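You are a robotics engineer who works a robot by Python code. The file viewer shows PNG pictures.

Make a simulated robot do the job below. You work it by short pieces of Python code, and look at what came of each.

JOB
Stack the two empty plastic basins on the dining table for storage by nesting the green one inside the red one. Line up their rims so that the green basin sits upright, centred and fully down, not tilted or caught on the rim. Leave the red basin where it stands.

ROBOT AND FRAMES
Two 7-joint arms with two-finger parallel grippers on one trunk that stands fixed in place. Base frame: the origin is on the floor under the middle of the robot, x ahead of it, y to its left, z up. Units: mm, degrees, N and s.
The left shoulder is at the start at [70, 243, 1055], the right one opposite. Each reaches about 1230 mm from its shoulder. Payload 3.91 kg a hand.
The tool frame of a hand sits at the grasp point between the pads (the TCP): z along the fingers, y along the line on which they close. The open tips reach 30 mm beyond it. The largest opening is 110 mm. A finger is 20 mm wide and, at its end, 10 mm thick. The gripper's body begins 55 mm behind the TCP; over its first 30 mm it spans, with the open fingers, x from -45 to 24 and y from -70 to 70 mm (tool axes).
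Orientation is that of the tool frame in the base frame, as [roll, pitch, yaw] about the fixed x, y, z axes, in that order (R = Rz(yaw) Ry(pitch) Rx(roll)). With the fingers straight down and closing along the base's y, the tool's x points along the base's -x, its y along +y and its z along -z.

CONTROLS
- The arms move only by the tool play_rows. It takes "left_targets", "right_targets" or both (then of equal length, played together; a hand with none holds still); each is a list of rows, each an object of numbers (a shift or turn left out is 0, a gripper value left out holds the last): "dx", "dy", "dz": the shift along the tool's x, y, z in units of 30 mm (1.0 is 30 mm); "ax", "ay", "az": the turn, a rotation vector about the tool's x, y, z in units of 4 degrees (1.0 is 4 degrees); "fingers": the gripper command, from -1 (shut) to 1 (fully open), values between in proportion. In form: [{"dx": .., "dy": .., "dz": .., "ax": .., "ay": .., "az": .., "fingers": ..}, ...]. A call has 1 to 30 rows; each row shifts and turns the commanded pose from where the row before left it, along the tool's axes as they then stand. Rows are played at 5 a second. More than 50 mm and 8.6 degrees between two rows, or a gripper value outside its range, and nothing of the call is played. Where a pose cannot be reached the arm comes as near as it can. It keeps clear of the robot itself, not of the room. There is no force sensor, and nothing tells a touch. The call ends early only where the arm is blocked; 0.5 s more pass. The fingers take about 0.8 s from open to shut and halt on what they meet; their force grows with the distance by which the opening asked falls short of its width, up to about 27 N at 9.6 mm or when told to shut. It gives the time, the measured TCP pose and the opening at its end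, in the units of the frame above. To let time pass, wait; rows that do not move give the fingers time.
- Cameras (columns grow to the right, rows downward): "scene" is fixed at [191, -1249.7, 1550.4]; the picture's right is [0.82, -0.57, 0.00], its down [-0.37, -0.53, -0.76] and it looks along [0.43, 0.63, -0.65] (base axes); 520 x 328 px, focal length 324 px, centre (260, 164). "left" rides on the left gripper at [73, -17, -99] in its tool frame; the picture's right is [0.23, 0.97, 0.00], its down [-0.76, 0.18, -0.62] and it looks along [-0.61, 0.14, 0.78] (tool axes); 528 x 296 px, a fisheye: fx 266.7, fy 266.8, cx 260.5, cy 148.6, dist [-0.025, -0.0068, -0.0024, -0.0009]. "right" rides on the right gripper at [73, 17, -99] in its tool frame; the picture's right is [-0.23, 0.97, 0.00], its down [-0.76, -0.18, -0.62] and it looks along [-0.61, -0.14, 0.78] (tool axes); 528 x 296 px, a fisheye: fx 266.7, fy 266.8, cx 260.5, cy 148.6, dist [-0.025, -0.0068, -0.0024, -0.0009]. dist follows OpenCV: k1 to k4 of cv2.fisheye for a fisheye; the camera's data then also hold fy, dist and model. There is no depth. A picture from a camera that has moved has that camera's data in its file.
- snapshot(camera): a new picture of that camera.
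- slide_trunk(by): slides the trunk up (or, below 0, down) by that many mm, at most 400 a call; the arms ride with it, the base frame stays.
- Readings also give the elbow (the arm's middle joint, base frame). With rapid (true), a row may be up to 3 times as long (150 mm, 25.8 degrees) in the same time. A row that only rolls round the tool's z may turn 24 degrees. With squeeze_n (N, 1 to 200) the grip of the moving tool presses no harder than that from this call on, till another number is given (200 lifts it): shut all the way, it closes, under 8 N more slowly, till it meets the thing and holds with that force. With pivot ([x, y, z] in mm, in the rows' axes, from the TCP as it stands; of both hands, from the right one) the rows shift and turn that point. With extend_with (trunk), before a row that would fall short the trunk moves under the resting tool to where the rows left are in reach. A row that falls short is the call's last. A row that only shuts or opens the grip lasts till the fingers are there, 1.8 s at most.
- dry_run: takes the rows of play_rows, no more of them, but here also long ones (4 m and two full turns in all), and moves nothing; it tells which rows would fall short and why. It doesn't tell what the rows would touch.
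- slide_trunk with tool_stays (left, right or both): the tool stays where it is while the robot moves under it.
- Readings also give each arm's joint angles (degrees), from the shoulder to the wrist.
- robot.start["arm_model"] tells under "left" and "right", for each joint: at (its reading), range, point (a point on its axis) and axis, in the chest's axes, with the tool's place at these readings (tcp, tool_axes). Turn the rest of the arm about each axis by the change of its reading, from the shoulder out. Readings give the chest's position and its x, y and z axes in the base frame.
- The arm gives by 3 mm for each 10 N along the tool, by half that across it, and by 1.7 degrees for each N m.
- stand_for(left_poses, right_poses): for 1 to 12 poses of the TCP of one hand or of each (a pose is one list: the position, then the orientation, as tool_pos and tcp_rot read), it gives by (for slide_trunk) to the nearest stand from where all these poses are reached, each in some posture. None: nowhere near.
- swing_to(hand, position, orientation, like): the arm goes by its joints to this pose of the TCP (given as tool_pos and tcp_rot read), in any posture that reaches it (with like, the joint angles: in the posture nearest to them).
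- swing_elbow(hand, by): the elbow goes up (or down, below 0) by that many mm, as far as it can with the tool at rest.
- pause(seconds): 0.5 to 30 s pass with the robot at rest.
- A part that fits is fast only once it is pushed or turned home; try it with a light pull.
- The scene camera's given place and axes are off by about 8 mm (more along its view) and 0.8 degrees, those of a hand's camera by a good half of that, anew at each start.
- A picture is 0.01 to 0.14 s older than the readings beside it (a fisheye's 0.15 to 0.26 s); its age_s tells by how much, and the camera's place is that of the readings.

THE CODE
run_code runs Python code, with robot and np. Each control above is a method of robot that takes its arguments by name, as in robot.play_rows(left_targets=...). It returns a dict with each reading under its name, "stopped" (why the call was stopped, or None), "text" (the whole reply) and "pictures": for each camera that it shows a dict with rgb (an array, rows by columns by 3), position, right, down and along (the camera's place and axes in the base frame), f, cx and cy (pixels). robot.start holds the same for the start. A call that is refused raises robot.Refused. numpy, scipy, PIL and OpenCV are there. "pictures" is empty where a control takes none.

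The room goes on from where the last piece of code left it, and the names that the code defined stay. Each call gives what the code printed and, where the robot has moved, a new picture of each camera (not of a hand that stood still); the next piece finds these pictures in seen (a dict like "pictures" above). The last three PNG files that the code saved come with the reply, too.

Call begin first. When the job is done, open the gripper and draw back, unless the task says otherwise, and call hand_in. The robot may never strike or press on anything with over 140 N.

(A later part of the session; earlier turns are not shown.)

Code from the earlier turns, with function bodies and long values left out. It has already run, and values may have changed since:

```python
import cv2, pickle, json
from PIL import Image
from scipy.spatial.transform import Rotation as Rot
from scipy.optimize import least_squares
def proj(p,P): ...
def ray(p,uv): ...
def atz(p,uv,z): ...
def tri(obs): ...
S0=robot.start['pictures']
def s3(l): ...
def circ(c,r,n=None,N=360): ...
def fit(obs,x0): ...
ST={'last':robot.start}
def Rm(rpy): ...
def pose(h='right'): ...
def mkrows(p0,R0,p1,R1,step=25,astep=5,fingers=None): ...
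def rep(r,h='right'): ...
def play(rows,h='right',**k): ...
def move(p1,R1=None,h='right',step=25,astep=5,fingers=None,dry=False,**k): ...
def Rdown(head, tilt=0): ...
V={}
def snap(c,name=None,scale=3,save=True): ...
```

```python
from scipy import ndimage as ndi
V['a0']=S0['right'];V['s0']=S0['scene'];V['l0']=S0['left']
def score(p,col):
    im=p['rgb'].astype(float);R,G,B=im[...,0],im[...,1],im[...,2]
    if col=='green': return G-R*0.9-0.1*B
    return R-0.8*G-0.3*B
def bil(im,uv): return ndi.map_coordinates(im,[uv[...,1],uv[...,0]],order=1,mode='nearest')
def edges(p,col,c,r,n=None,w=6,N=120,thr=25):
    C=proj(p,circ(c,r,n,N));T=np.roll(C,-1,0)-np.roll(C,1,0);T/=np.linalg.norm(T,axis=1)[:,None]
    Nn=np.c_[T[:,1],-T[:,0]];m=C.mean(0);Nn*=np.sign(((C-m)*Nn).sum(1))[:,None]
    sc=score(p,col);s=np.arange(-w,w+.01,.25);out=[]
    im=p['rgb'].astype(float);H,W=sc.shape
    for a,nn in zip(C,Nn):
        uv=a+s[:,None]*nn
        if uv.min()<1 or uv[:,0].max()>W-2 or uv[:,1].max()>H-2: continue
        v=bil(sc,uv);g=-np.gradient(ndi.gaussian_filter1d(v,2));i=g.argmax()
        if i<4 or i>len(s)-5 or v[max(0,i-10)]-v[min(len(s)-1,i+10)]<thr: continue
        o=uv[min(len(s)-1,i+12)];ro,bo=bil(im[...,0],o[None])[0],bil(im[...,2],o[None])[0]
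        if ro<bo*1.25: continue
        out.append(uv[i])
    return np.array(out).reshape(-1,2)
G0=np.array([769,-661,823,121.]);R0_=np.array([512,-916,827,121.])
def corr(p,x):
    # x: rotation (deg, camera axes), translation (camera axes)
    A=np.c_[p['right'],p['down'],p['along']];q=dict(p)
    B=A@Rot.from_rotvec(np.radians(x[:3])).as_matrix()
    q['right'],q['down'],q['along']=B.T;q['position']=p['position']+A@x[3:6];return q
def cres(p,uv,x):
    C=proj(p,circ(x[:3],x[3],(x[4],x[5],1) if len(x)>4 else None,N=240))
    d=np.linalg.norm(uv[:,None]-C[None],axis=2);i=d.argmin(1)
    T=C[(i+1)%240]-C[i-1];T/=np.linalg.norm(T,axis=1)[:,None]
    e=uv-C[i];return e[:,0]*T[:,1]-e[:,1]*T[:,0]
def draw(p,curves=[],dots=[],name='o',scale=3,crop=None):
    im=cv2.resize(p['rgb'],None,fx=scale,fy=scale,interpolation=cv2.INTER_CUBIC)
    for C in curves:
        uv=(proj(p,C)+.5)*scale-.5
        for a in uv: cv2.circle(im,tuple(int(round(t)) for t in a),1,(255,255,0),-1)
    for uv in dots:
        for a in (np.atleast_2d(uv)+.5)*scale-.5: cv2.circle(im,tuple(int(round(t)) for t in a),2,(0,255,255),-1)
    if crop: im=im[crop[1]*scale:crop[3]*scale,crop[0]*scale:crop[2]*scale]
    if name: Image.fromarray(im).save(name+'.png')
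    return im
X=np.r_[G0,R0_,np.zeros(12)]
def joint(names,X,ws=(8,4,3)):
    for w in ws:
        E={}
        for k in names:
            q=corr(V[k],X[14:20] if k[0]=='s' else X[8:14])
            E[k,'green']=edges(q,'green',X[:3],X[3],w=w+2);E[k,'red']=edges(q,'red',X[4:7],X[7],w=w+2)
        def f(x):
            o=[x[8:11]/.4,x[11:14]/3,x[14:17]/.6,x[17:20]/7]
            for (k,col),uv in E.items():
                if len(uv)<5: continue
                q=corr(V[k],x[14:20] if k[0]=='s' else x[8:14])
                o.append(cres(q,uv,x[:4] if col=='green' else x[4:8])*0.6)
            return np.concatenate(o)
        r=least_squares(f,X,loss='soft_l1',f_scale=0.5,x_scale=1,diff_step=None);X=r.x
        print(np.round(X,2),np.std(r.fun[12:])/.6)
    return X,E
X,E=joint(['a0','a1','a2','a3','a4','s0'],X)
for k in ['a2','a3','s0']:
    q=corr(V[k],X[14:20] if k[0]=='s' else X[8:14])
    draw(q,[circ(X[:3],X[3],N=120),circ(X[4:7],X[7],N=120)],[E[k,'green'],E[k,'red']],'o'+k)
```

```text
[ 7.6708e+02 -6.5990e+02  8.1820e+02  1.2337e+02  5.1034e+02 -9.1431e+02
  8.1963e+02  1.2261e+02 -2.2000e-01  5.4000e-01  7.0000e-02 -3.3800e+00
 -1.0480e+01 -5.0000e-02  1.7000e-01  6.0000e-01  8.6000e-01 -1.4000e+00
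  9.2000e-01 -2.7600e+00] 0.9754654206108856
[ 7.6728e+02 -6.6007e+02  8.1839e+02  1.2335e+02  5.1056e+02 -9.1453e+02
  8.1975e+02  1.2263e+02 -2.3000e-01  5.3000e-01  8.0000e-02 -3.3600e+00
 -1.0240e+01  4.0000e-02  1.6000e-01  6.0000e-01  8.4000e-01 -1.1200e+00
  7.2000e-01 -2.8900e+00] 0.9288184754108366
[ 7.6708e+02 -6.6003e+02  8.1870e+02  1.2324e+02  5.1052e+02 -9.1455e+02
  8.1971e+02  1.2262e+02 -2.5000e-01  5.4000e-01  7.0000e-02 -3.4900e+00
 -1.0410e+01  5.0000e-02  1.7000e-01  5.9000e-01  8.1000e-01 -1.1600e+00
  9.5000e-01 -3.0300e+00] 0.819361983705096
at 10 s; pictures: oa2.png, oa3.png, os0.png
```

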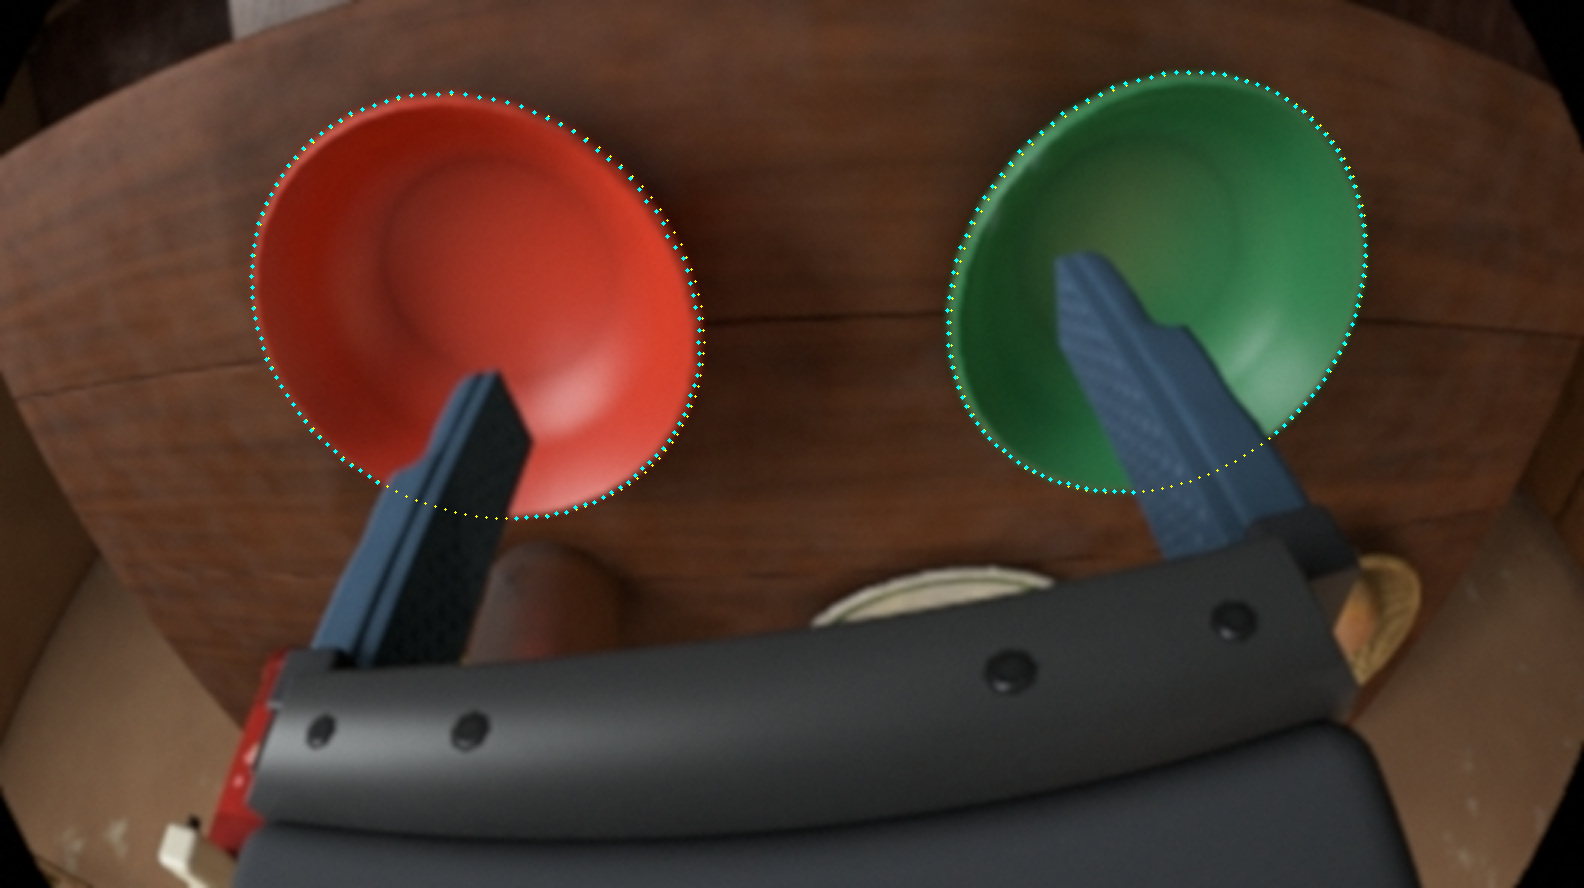

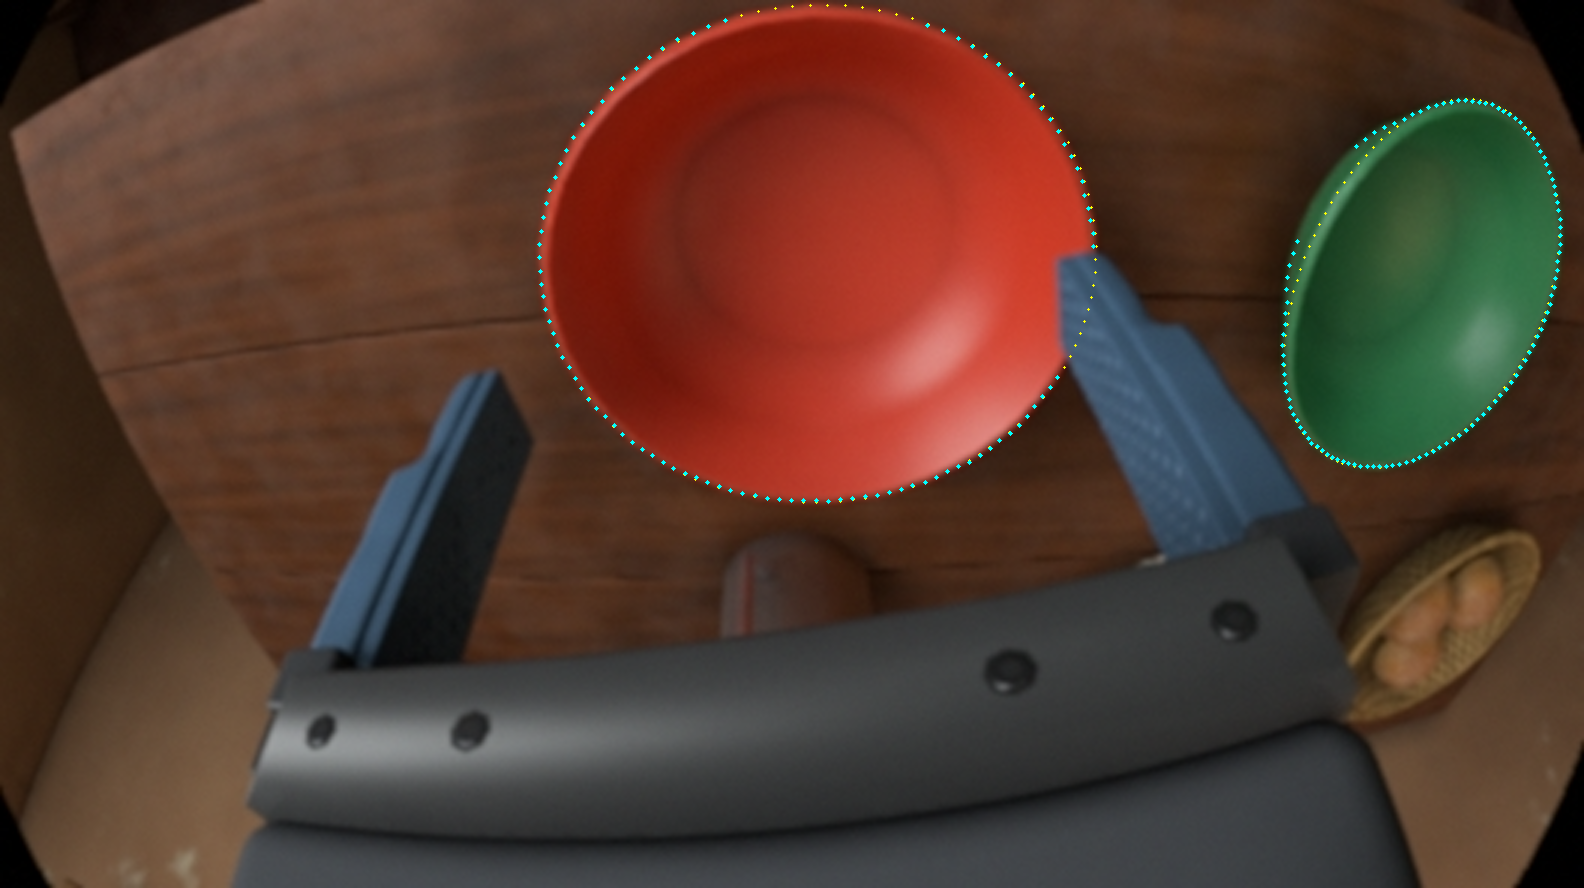

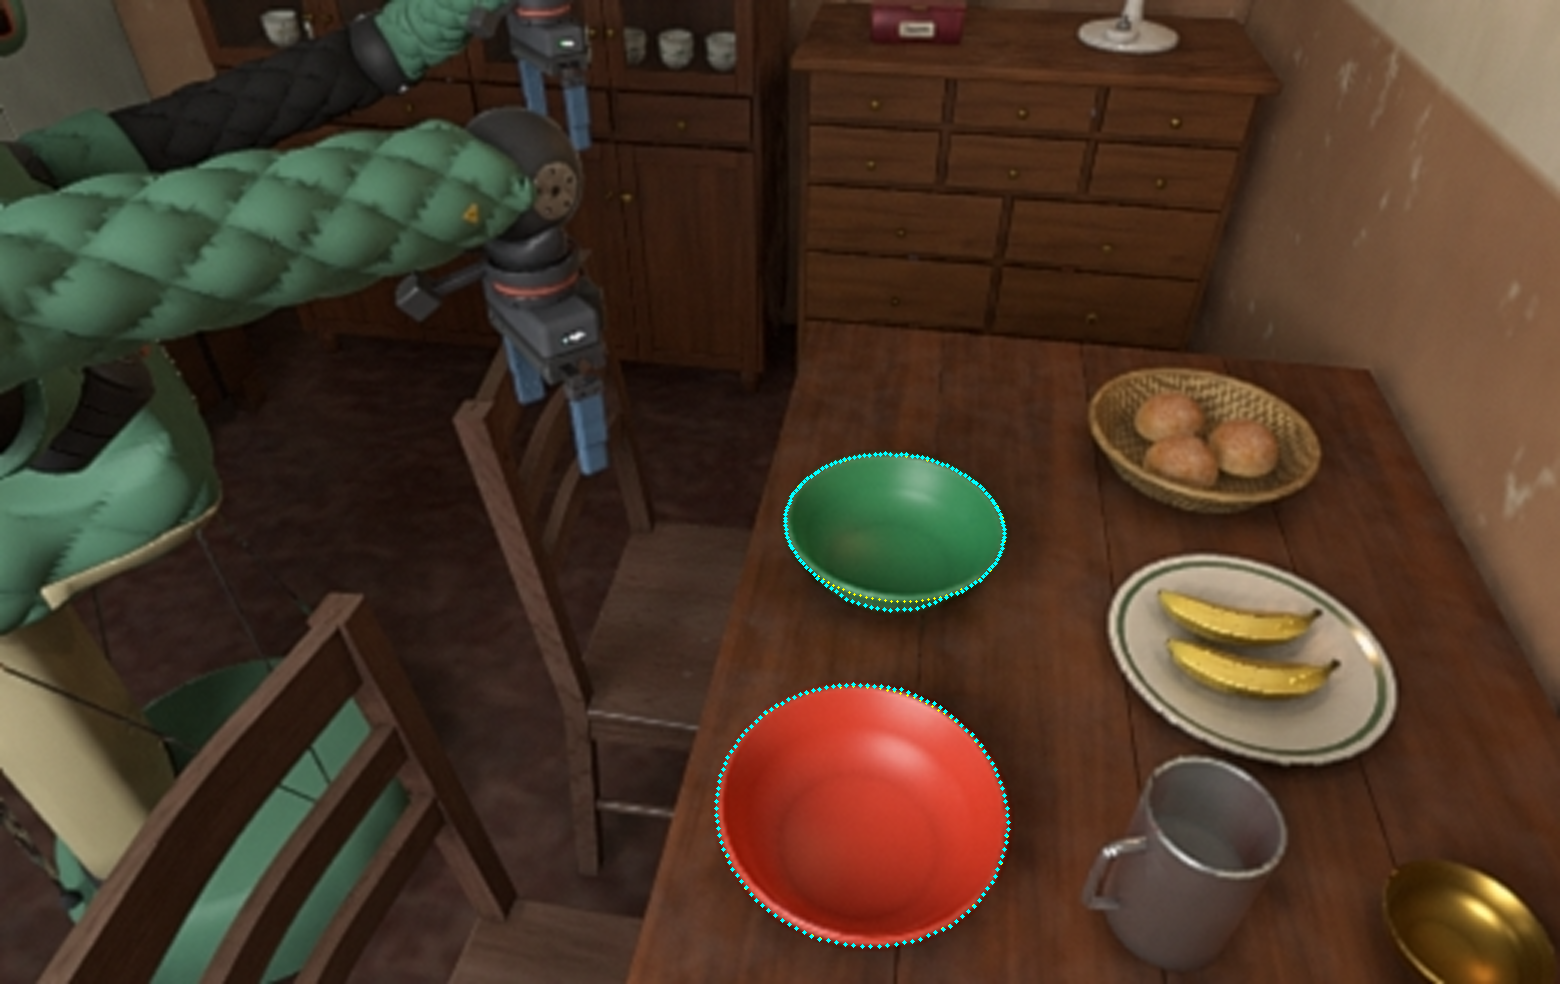

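```python
print(atz(V['s0'],s3([(345,597),(320,625),(40,980),(470,410),(578,255)]),935))
r=move([540,-650,950],Rdown(-5,35))
snap('right','a5')
r=move([540,-650,860],Rdown(-5,38))
snap('right','a6')
```

```text
[[ 213.91048661 -553.2581797   935.        ]
 [ 187.22434952 -574.13790234  935.        ]
 [ -33.76531527 -774.61614242  935.        ]
 [ 406.25370335 -347.45428719  935.        ]
 [ 663.34454296  -81.10696279  935.        ]]
t 12.9 stopped None [540.9, -651.9, 949.8] [179.9, 35.1, 175.5] w 109.8 elbow [-38.0, -719.1, 1290.0] j [30.6, 120.9, -43.5, 126.8, 87.6, -35.4, 31.5]
t 14.2 stopped None [537.6, -648.5, 859.0] [-180.0, 38.0, 174.9] w 109.8 elbow [-15.4, -744.9, 1247.1] j [30.4, 115.7, -52.4, 128.2, 65.4, -29.7, 47.2]
at 14 s; pictures: scene, right, a5.png, a6.png
```

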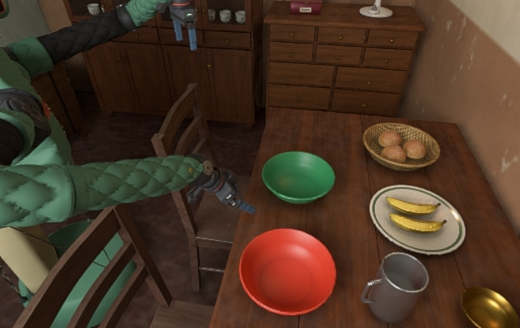

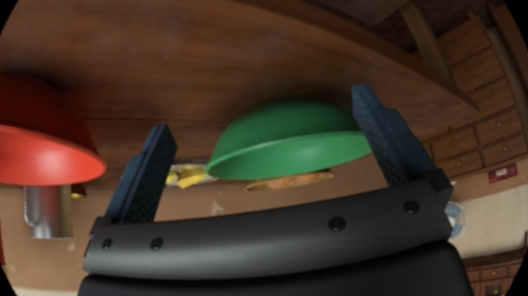

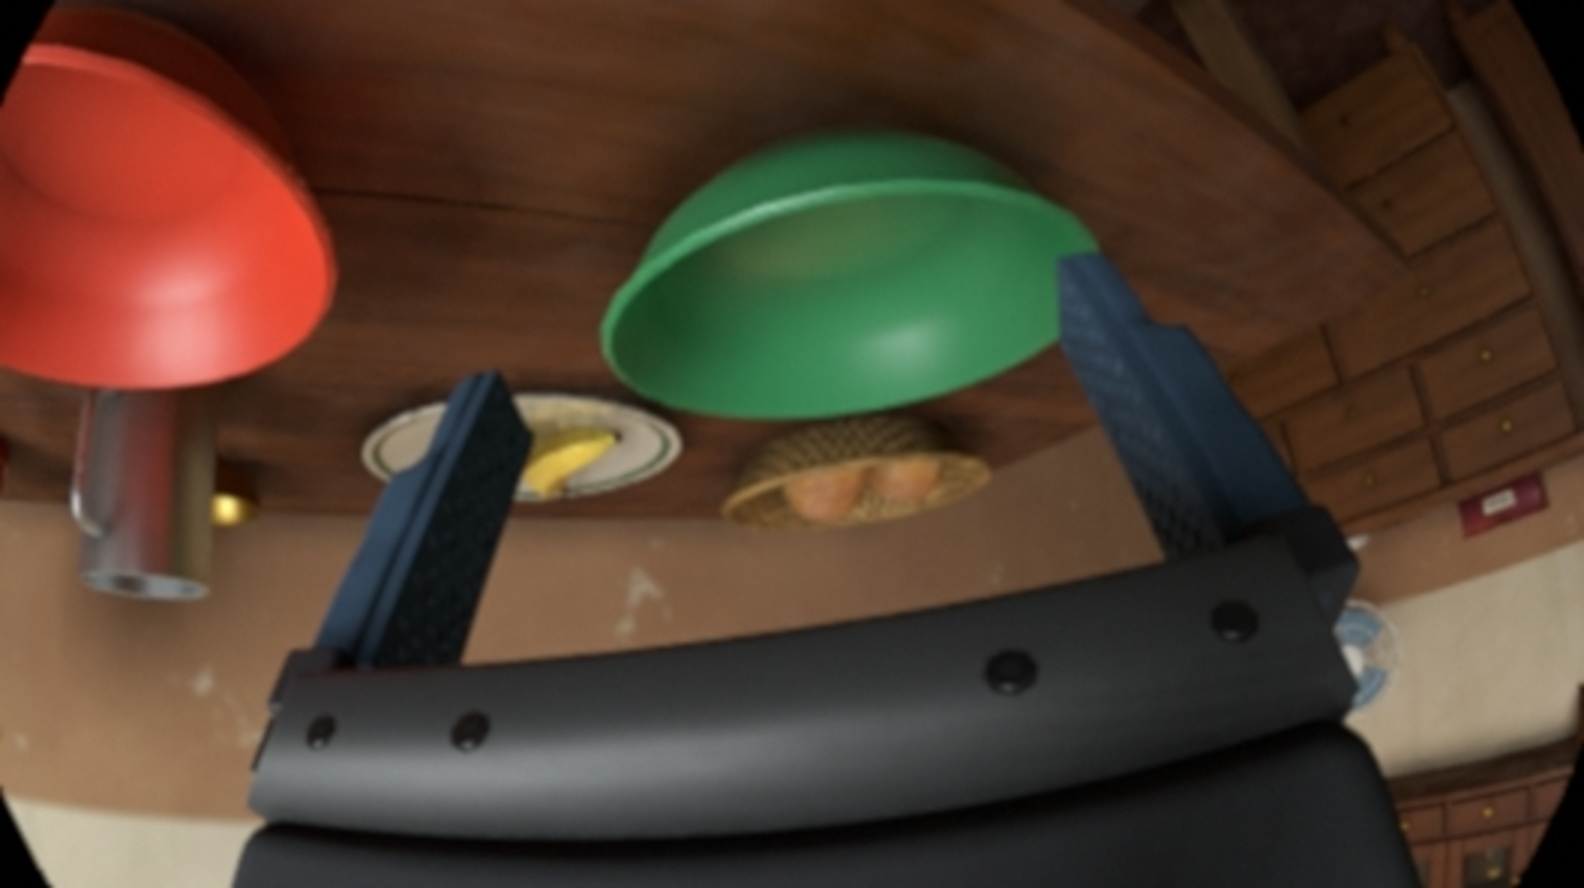

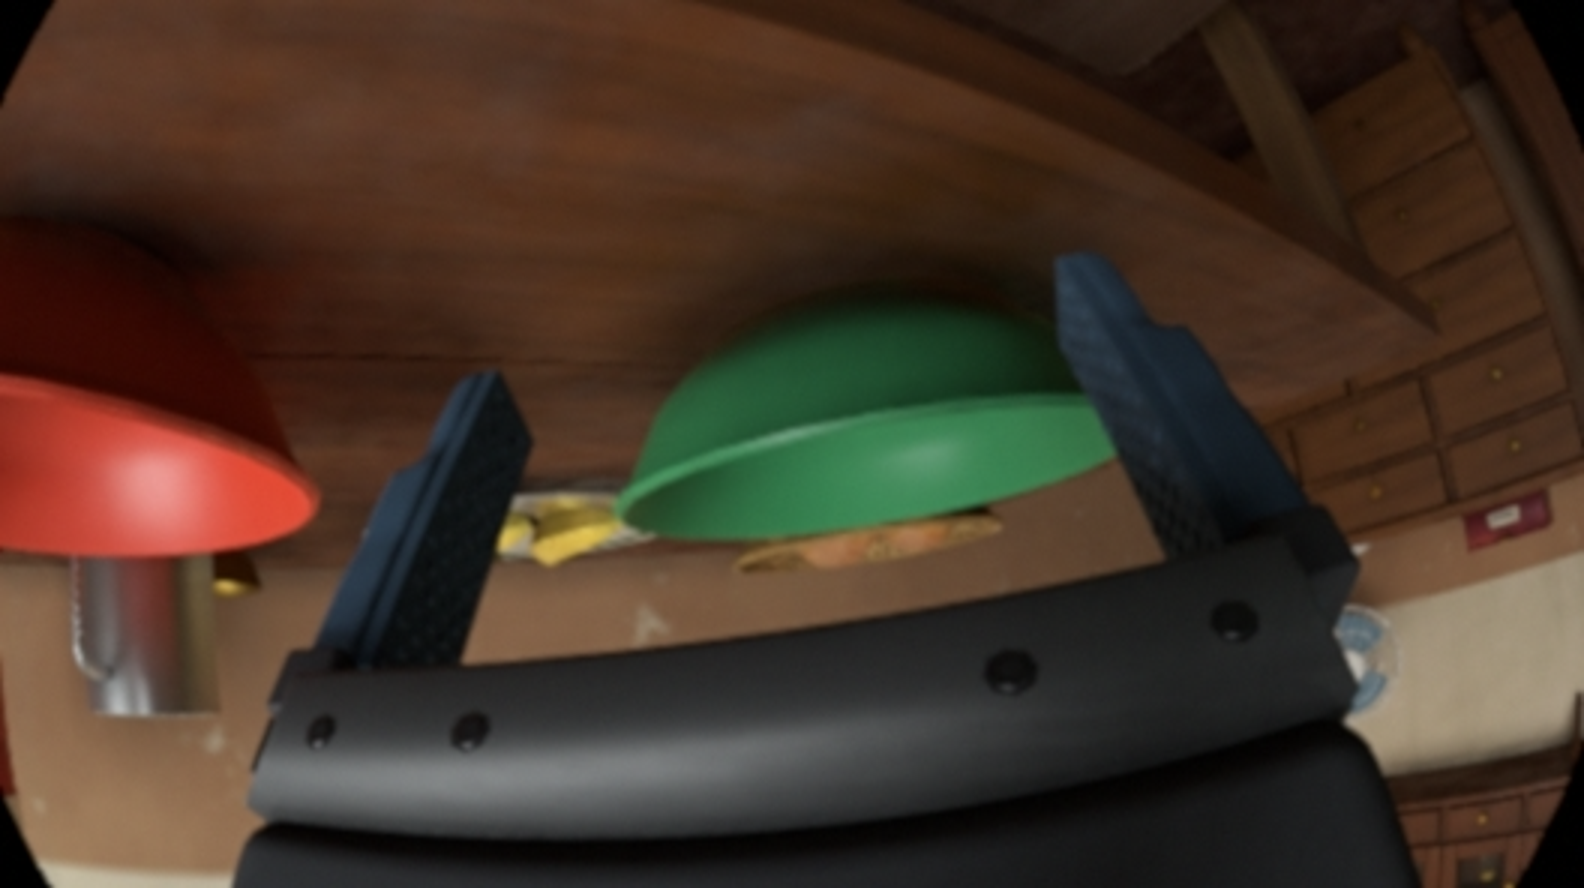

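```python
np.set_printoptions(suppress=True,linewidth=160)
def toolcam(p,pos,R):
    q=dict(p);q['position']=R.T@(p['position']-pos)
    for k in('right','down','along'):q[k]=R.T@p[k]
    return q
tc=toolcam(V['a6'],*pose());print(tc['position'],tc['right'],tc['down'],tc['along'])
tips=np.array([[10,55,30],[-10,55,30],[10,-55,30],[-10,-55,30]])
print(proj(tc,tips)*3+1);print(proj(corr(tc,X[8:14]),tips)*3+1)
sil={'a6':s3([(640,458),(652,428),(668,397),(700,365),(740,340),(790,312),(850,295),(920,290),(1000,305),(1050,325)]),
     'a5':s3([(645,250),(670,215),(700,188),(750,157),(800,139),(860,131),(920,137),(980,158),(1030,188)])}
zs=np.arange(740,822,4)
for k,uv in sil.items():
    q=corr(V[k],X[8:14])
    rr=[np.hypot(*(atz(q,uv,z)[:,:2]-X[:2]).T).min() for z in zs]
    print(k,list(zip(zs.tolist(),np.round(rr,1).tolist())))
# bottom ring of red / green
ring={'a3':s3([(678,220),(700,150),(760,102),(820,93),(890,112),(945,170),(957,225),(930,300),(820,347),(710,300)]),
      'a4':s3([(318,285),(345,210),(430,170),(520,185),(590,255),(605,320),(350,365),(420,415)]),
      'a2':s3([(386,255),(410,190),(480,159),(560,175),(615,240),(410,320)])}
print(fit([(corr(V[k],X[8:14]),u) for k,u in ring.items()],[510,-914,760,70]))
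ims=[draw(corr(V[k],X[8:14]),[circ(X[:3],X[3],N=120),circ(X[4:7],X[7],N=120)],name='o'+k) for k in('a5','a6')]
```

```text
[ 73.52407368  16.90867132 -98.81329578] [-0.22910477  0.97335851  0.00285653] [-0.76182145 -0.1774363  -0.62305734] [-0.60603588 -0.14491704  0.78211235]
[[1070.66185991  232.68071904]
 [1075.16555726  325.78661499]
 [ 502.76171011  349.71921169]
 [ 541.08575907  428.29615905]]
[[1084.26786183  285.96479382]
 [1085.65988771  376.02923344]
 [ 510.31679701  399.08834253]
 [ 549.31793792  475.10676295]]
a6 [(740, 29.6), (744, 38.7), (748, 47.8), (752, 56.8), (756, 64.6), (760, 70.3), (764, 76.5), (768, 82.0), (772, 88.4), (776, 91.5), (780, 95.8), (784, 99.6), (788, 101.1), (792, 104.3), (796, 106.1), (800, 107.1), (804, 110.4), (808, 115.8), (812, 122.9), (816, 131.6), (820, 141.6)]
a5 [(740, 47.8), (744, 52.8), (748, 57.8), (752, 62.6), (756, 67.4), (760, 72.2), (764, 77.0), (768, 81.0), (772, 85.2), (776, 88.9), (780, 91.7), (784, 94.8), (788, 98.2), (792, 101.3), (796, 103.2), (800, 105.4), (804, 108.0), (808, 111.0), (812, 114.2), (816, 117.7), (820, 121.5)]
(array([ 512.14246562, -914.09860452,  748.7450463 ,   70.30124042]), np.float64(1.13698862791826))
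at 14 s; pictures: oa5.png, oa6.png
```

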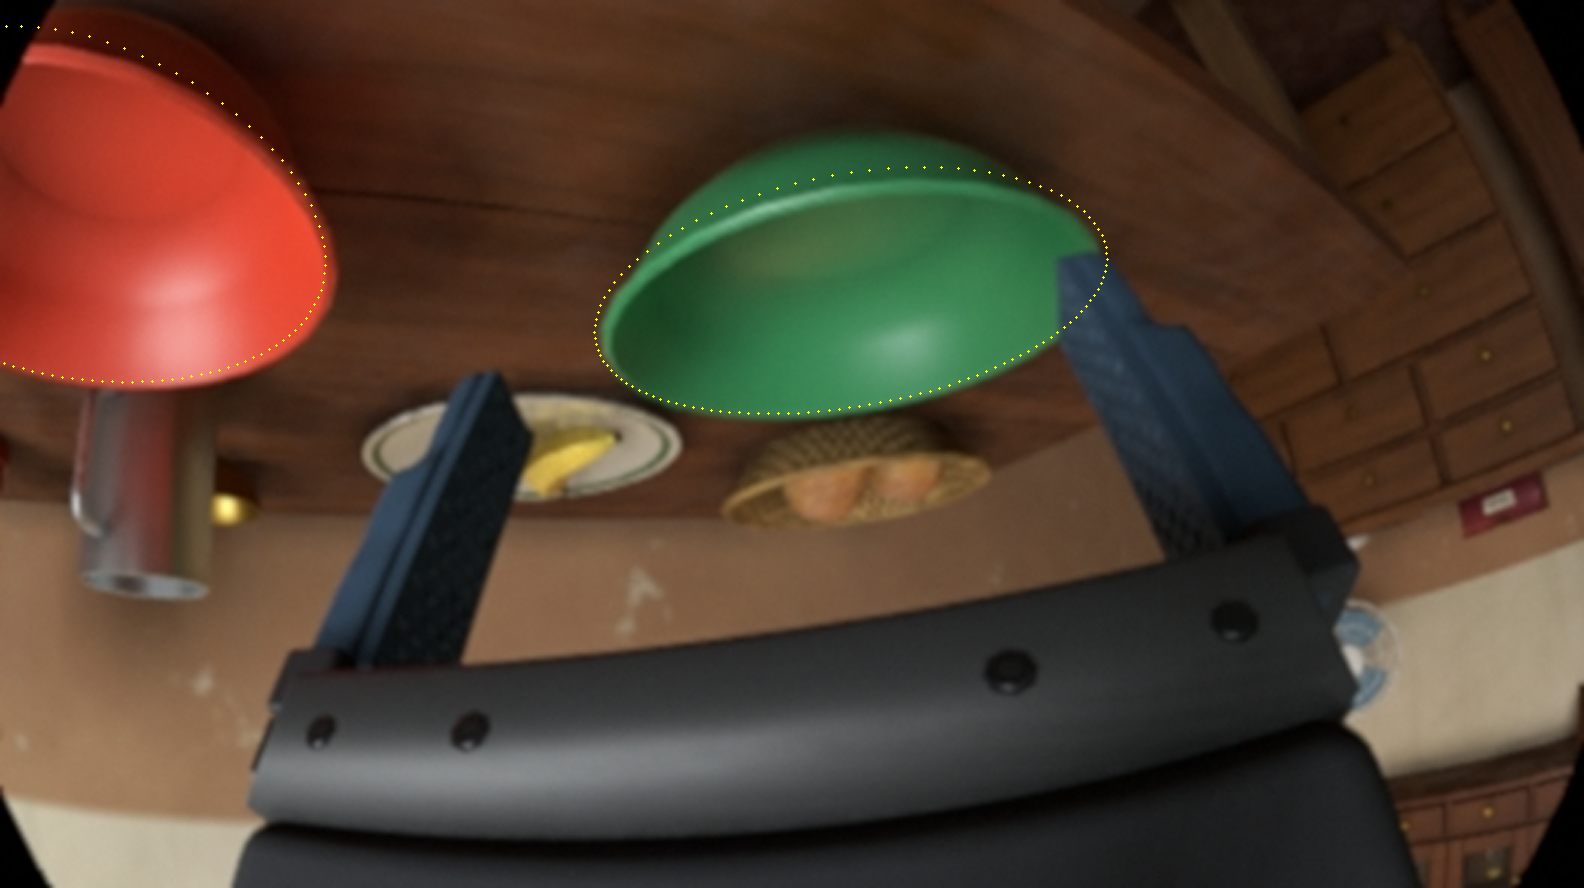

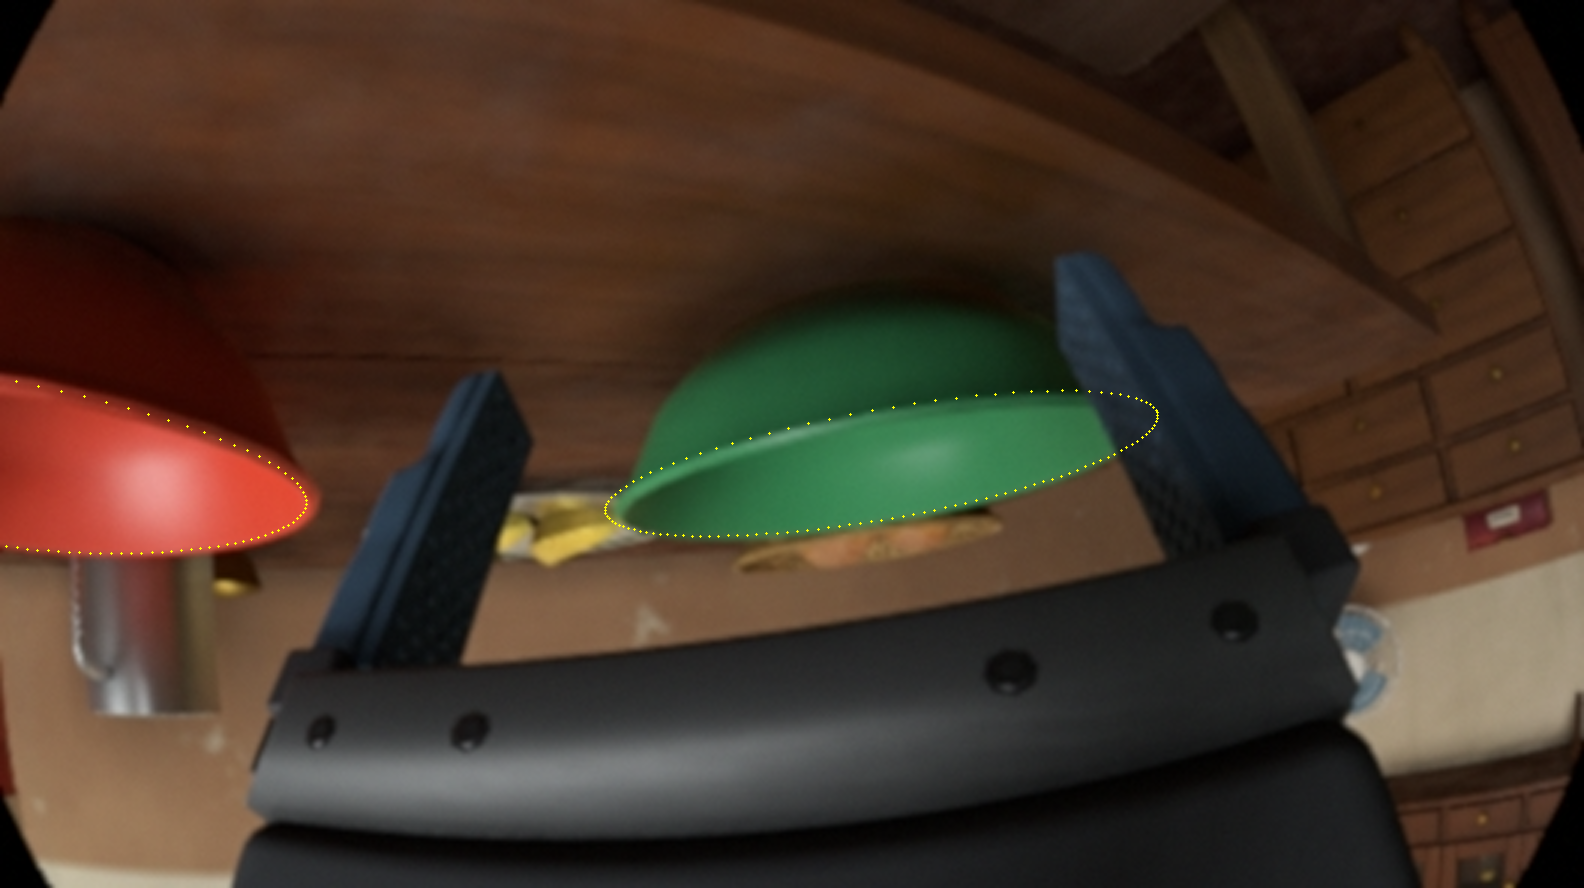

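```python
tipobs=s3([(1057,259),(1060,343),(499,373),(533,440)])
def keep(q,uv,c):
    P=atz(q,uv,c[2]);rad=P[:,:2]-c[:2];rad/=np.linalg.norm(rad,axis=1)[:,None]
    v=q['position']-P
    return (v[:,:2]*rad).sum(1)/v[:,2]<0.55
def cres2(p,uv,x,rho,n=None):
    C3=circ(x[:3],x[3],n,N=240);C=proj(p,C3)
    d=np.linalg.norm(uv[:,None]-C[None],axis=2);i=d.argmin(1)
    T=C[(i+1)%240]-C[i-1];T/=np.linalg.norm(T,axis=1)[:,None]
    Nn=np.c_[T[:,1],-T[:,0]];Nn*=np.sign(((C[i]-C.mean(0))*Nn).sum(1))[:,None]
    return ((uv-C[i])*Nn).sum(1)-rho*p['f']/np.linalg.norm(C3[i]-p['position'],axis=1)
def cq(k,x): return corr(V[k],x[14:20] if k[0]=='s' else x[8:14])
def joint2(names,X,ws=(7,5,4,4)):
    for w in ws:
        E={}
        for k in names:
            q=cq(k,X)
            for col,c in(('green',X[:4]),('red',X[4:8])):
                e=edges(q,col,c[:3],c[3]+X[20],w=w+1)
                if len(e): e=e[keep(q,e,c)]
                E[k,col]=e
        def f(x):
            tp=tips*np.array([x[21]/10,1,1.]);
            o=[x[8:11]/.4,x[11:14]/3,x[14:17]/.6,x[17:20]/7,[(x[20]-2.5)/1,(x[21]-10)/1],(proj(corr(tc,x[8:14]),tp)-tipobs).ravel()/1.5]
            for (k,col),uv in E.items():
                if len(uv)<5: continue
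                o.append(cres2(cq(k,x),uv,x[:4] if col=='green' else x[4:8],x[20])*0.4)
            return np.concatenate(o)
        r=least_squares(f,X,loss='soft_l1',f_scale=1);X=r.x
        print(np.round(X,2),np.std(r.fun[22:])/.4,np.round(r.fun[14:22]*1.5,1))
    return X,E
X2=np.r_[X,2.5,10];X2[3]-=2.5;X2[7]-=2.5;X2[11:14]*=.5
X2,E=joint2(['a0','a1','a2','a3','a4','a5','a6','s0'],X2)
for (k,col),uv in E.items():
    if len(uv)>4:
        e=cres2(cq(k,X2),uv,X2[:4] if col=='green' else X2[4:8],X2[20]);print(k,col,len(uv),e.mean().round(2),e.std().round(2))
for k,uv in sil.items():
    q=cq(k,X2)
    rr=[np.hypot(*(atz(q,uv,z)[:,:2]-X2[:2]).T).min() for z in zs]
    print(k,list(zip(zs.tolist(),np.round(rr,1).tolist())))
print(fit([(cq(k,X2),u) for k,u in ring.items()],[510,-914,760,70]))
for k in('a5','a6'): draw(cq(k,X2),[circ(X2[:3],X2[3],N=120),circ(X2[4:7],X2[7],N=120)],[E[k,'green'],E[k,'red']],name='o'+k)
```

```text
[ 770.23 -658.36  826.67  120.87  513.75 -913.48  827.71  120.59   -0.21    0.45    0.      0.53   -3.85   -5.77    0.38    0.61    0.58   -0.21   -2.01
   -2.99    1.96    9.41] 0.713186680129075 [-1.3  0.4 -0.9  0.2  1.8 -0.5  2.1  0.6]
[ 770.63 -658.18  826.56  120.45  514.04 -913.58  827.38  120.27   -0.24    0.47    0.01    0.56   -3.9    -5.94    0.4     0.61    0.54   -0.16   -1.8
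   -3.62    2.42    9.42] 0.6330839336272767 [-1.5  0.3 -1.2  0.2  1.7 -0.6  2.   0.6]
[ 770.65 -658.16  826.7   120.5   514.1  -913.6   827.41  120.35   -0.25    0.47    0.02    0.55   -3.92   -5.99    0.4     0.61    0.53   -0.11   -1.86
   -3.79    2.38    9.42] 0.6347180548556576 [-1.6  0.3 -1.2  0.2  1.7 -0.6  2.1  0.5]
[ 770.63 -658.19  826.65  120.5   514.07 -913.59  827.4   120.33   -0.25    0.47    0.01    0.57   -3.91   -5.96    0.4     0.61    0.54   -0.14   -1.82
   -3.75    2.38    9.42] 0.6330554765427662 [-1.6  0.3 -1.2  0.2  1.7 -0.6  2.   0.6]
a0 green 44 -0.05 0.28
a0 red 73 -0.26 0.62
a1 green 89 0.22 0.32
a1 red 84 0.07 0.44
a2 green 106 0.1 0.87
a2 red 107 -0.32 0.89
a3 green 91 -0.1 0.3
a3 red 100 -0.19 0.38
a4 green 86 0.31 1.06
a4 red 108 0.26 0.68
a5 green 70 -0.1 0.4
a5 red 47 0.44 0.72
a6 green 63 -0.48 0.44
a6 red 41 -0.13 0.35
s0 green 86 -0.11 0.2
s0 red 120 0.05 0.28
a6 [(740, 18.2), (744, 27.3), (748, 36.4), (752, 45.5), (756, 54.6), (760, 63.1), (764, 68.4), (768, 74.7), (772, 81.7), (776, 87.7), (780, 92.6), (784, 96.1), (788, 100.6), (792, 101.2), (796, 103.4), (800, 107.4), (804, 107.4), (808, 109.3), (812, 113.4), (816, 119.4), (820, 127.1)]
a5 [(740, 44.0), (744, 49.0), (748, 53.9), (752, 58.9), (756, 63.9), (760, 68.9), (764, 73.7), (768, 78.6), (772, 82.8), (776, 86.9), (780, 91.0), (784, 93.8), (788, 96.8), (792, 100.2), (796, 103.7), (800, 105.5), (804, 107.7), (808, 110.2), (812, 113.0), (816, 116.1), (820, 119.6)]
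(array([ 515.56453198, -912.80030602,  757.59097346,   70.32749148]), np.float64(1.1285509083094467))
at 14 s; pictures: oa5.png, oa6.png
```

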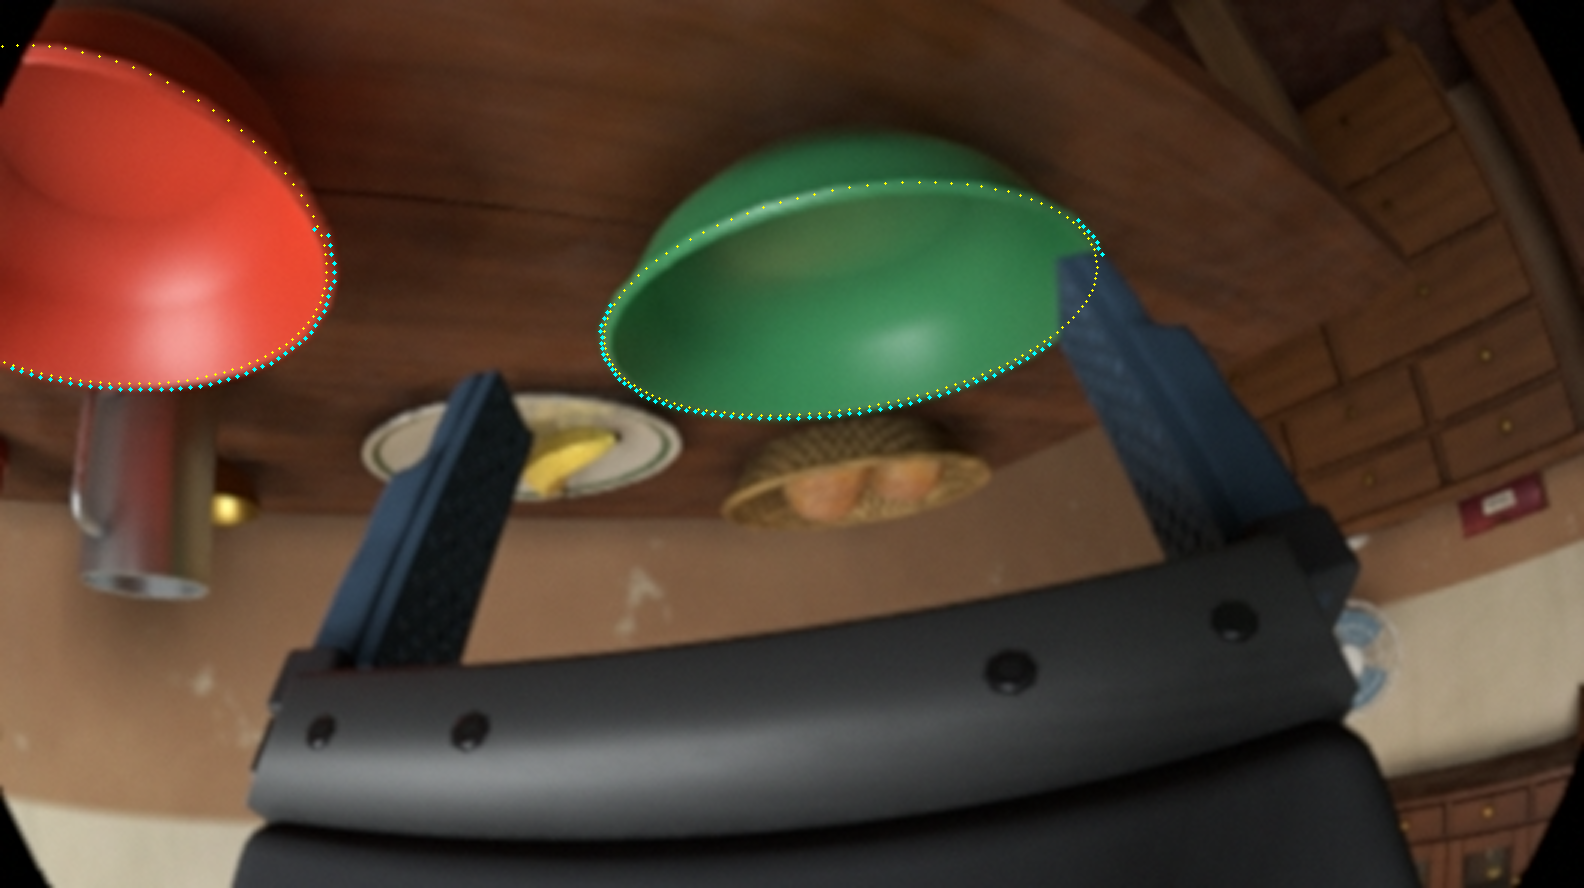

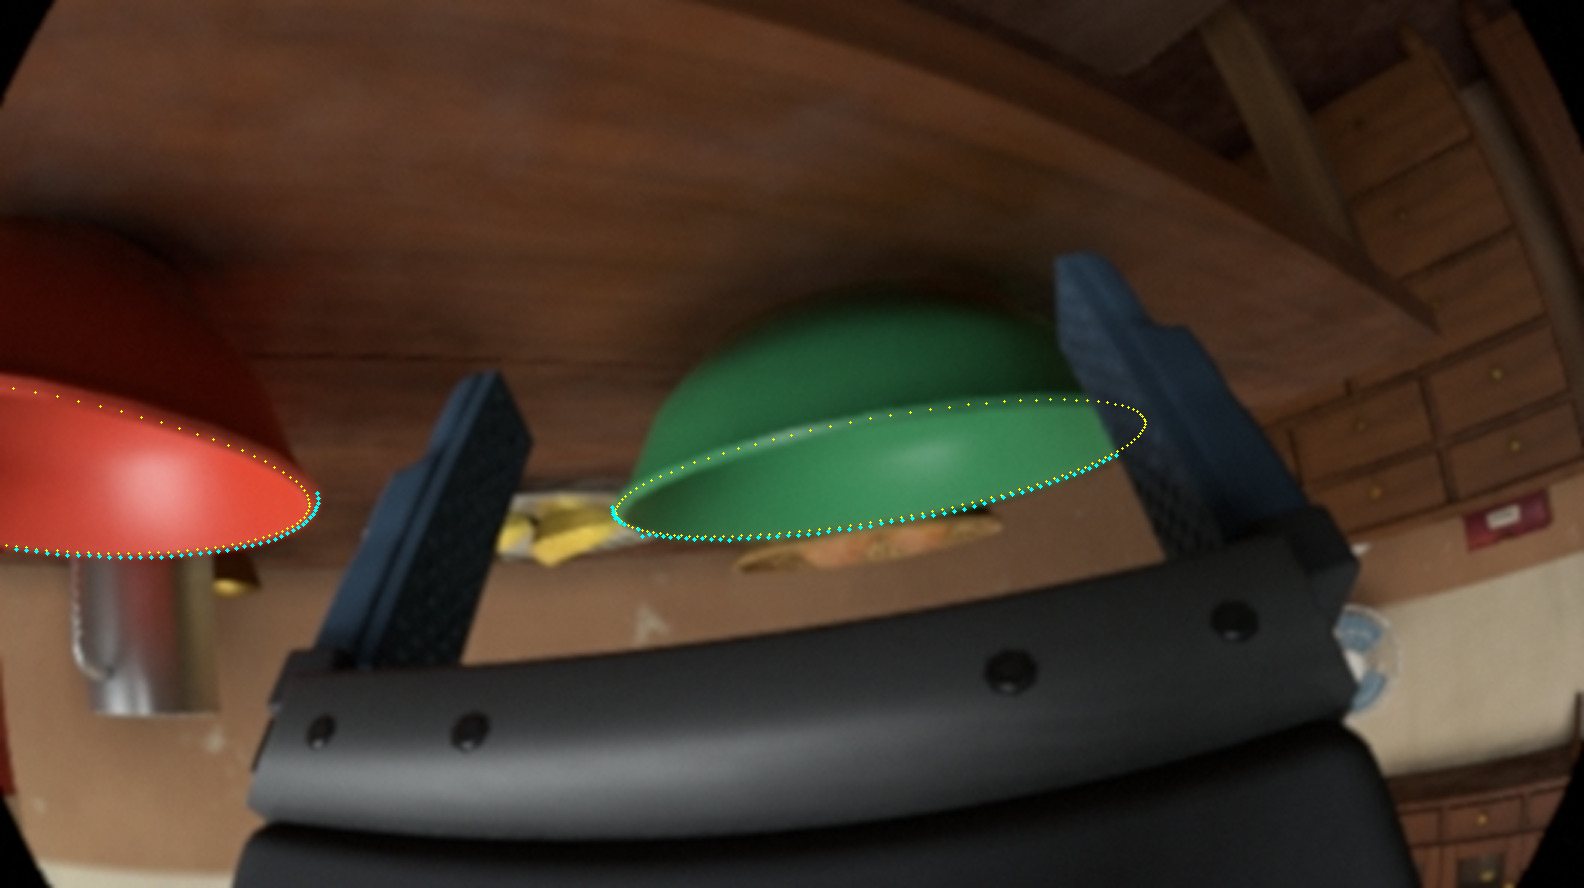

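```python
GC=X2[:3].copy();RC=X2[4:7].copy()
az=np.radians(50);th=np.radians(32);Z=np.array([0,0,1.])
U=np.array([np.cos(az),np.sin(az),0])
zt=-np.sin(th)*U-np.cos(th)*Z;yt=np.cos(th)*U-np.sin(th)*Z;RG=np.c_[np.cross(yt,zt),yt,zt]
tip=np.r_[GC[:2],812.5]+110.3*U
PG=tip-30*zt;print(PG,Rot.from_matrix(RG).as_euler('xyz',degrees=True))
p0,R0=pose()
w1=np.array([560,-650,980.]);w2=PG-60*zt+60*Z;PR=PG+np.r_[(RC-GC)[:2],25]
rows=mkrows(p0,R0,w1,R0,200,30)+mkrows(w1,R0,w2,RG,100,20)+mkrows(w2,RG,PG,RG,200)+mkrows(PG,RG,PG+120*Z,RG,200)+mkrows(PG+120*Z,RG,PR+95*Z,RG,100)+mkrows(PR+95*Z,RG,PR,RG,200)
d=robot.dry_run(right_targets=rows);print(d['text'])
if 'every row is in reach' in d['text']:
    move(w1,R0);move(w2,RG);move(PG-50*zt,RG,step=15,fingers=-0.3)
    robot.pause(seconds=0.5);snap('right','b1');snap('scene','sb1')
```

```text
[ 851.74592759 -561.51353879  837.94144288] [-148.    0.  140.]
every row is in reach
t 15.6 stopped None [561.5, -649.7, 979.4] [-179.9, 37.9, 174.8] w 109.8 elbow [-32.1, -723.1, 1285.5] j [30.4, 120.0, -39.7, 125.5, 87.1, -36.6, 33.3]
t 19.8 stopped None [874.0, -538.3, 951.4] [-148.0, 0.0, 140.1] w 109.8 elbow [461.6, -538.3, 1286.9] j [-55.1, 144.8, 30.2, 72.0, 112.5, -94.0, 56.4]
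t 21.7 stopped None [867.9, -540.3, 879.0] [-148.1, 0.3, 140.1] w 38.7 elbow [475.3, -542.1, 1256.3] j [-59.0, 144.1, 29.6, 73.6, 111.1, -89.1, 59.0]
at 22 s; pictures: scene, right, b1.png, sb1.png
```

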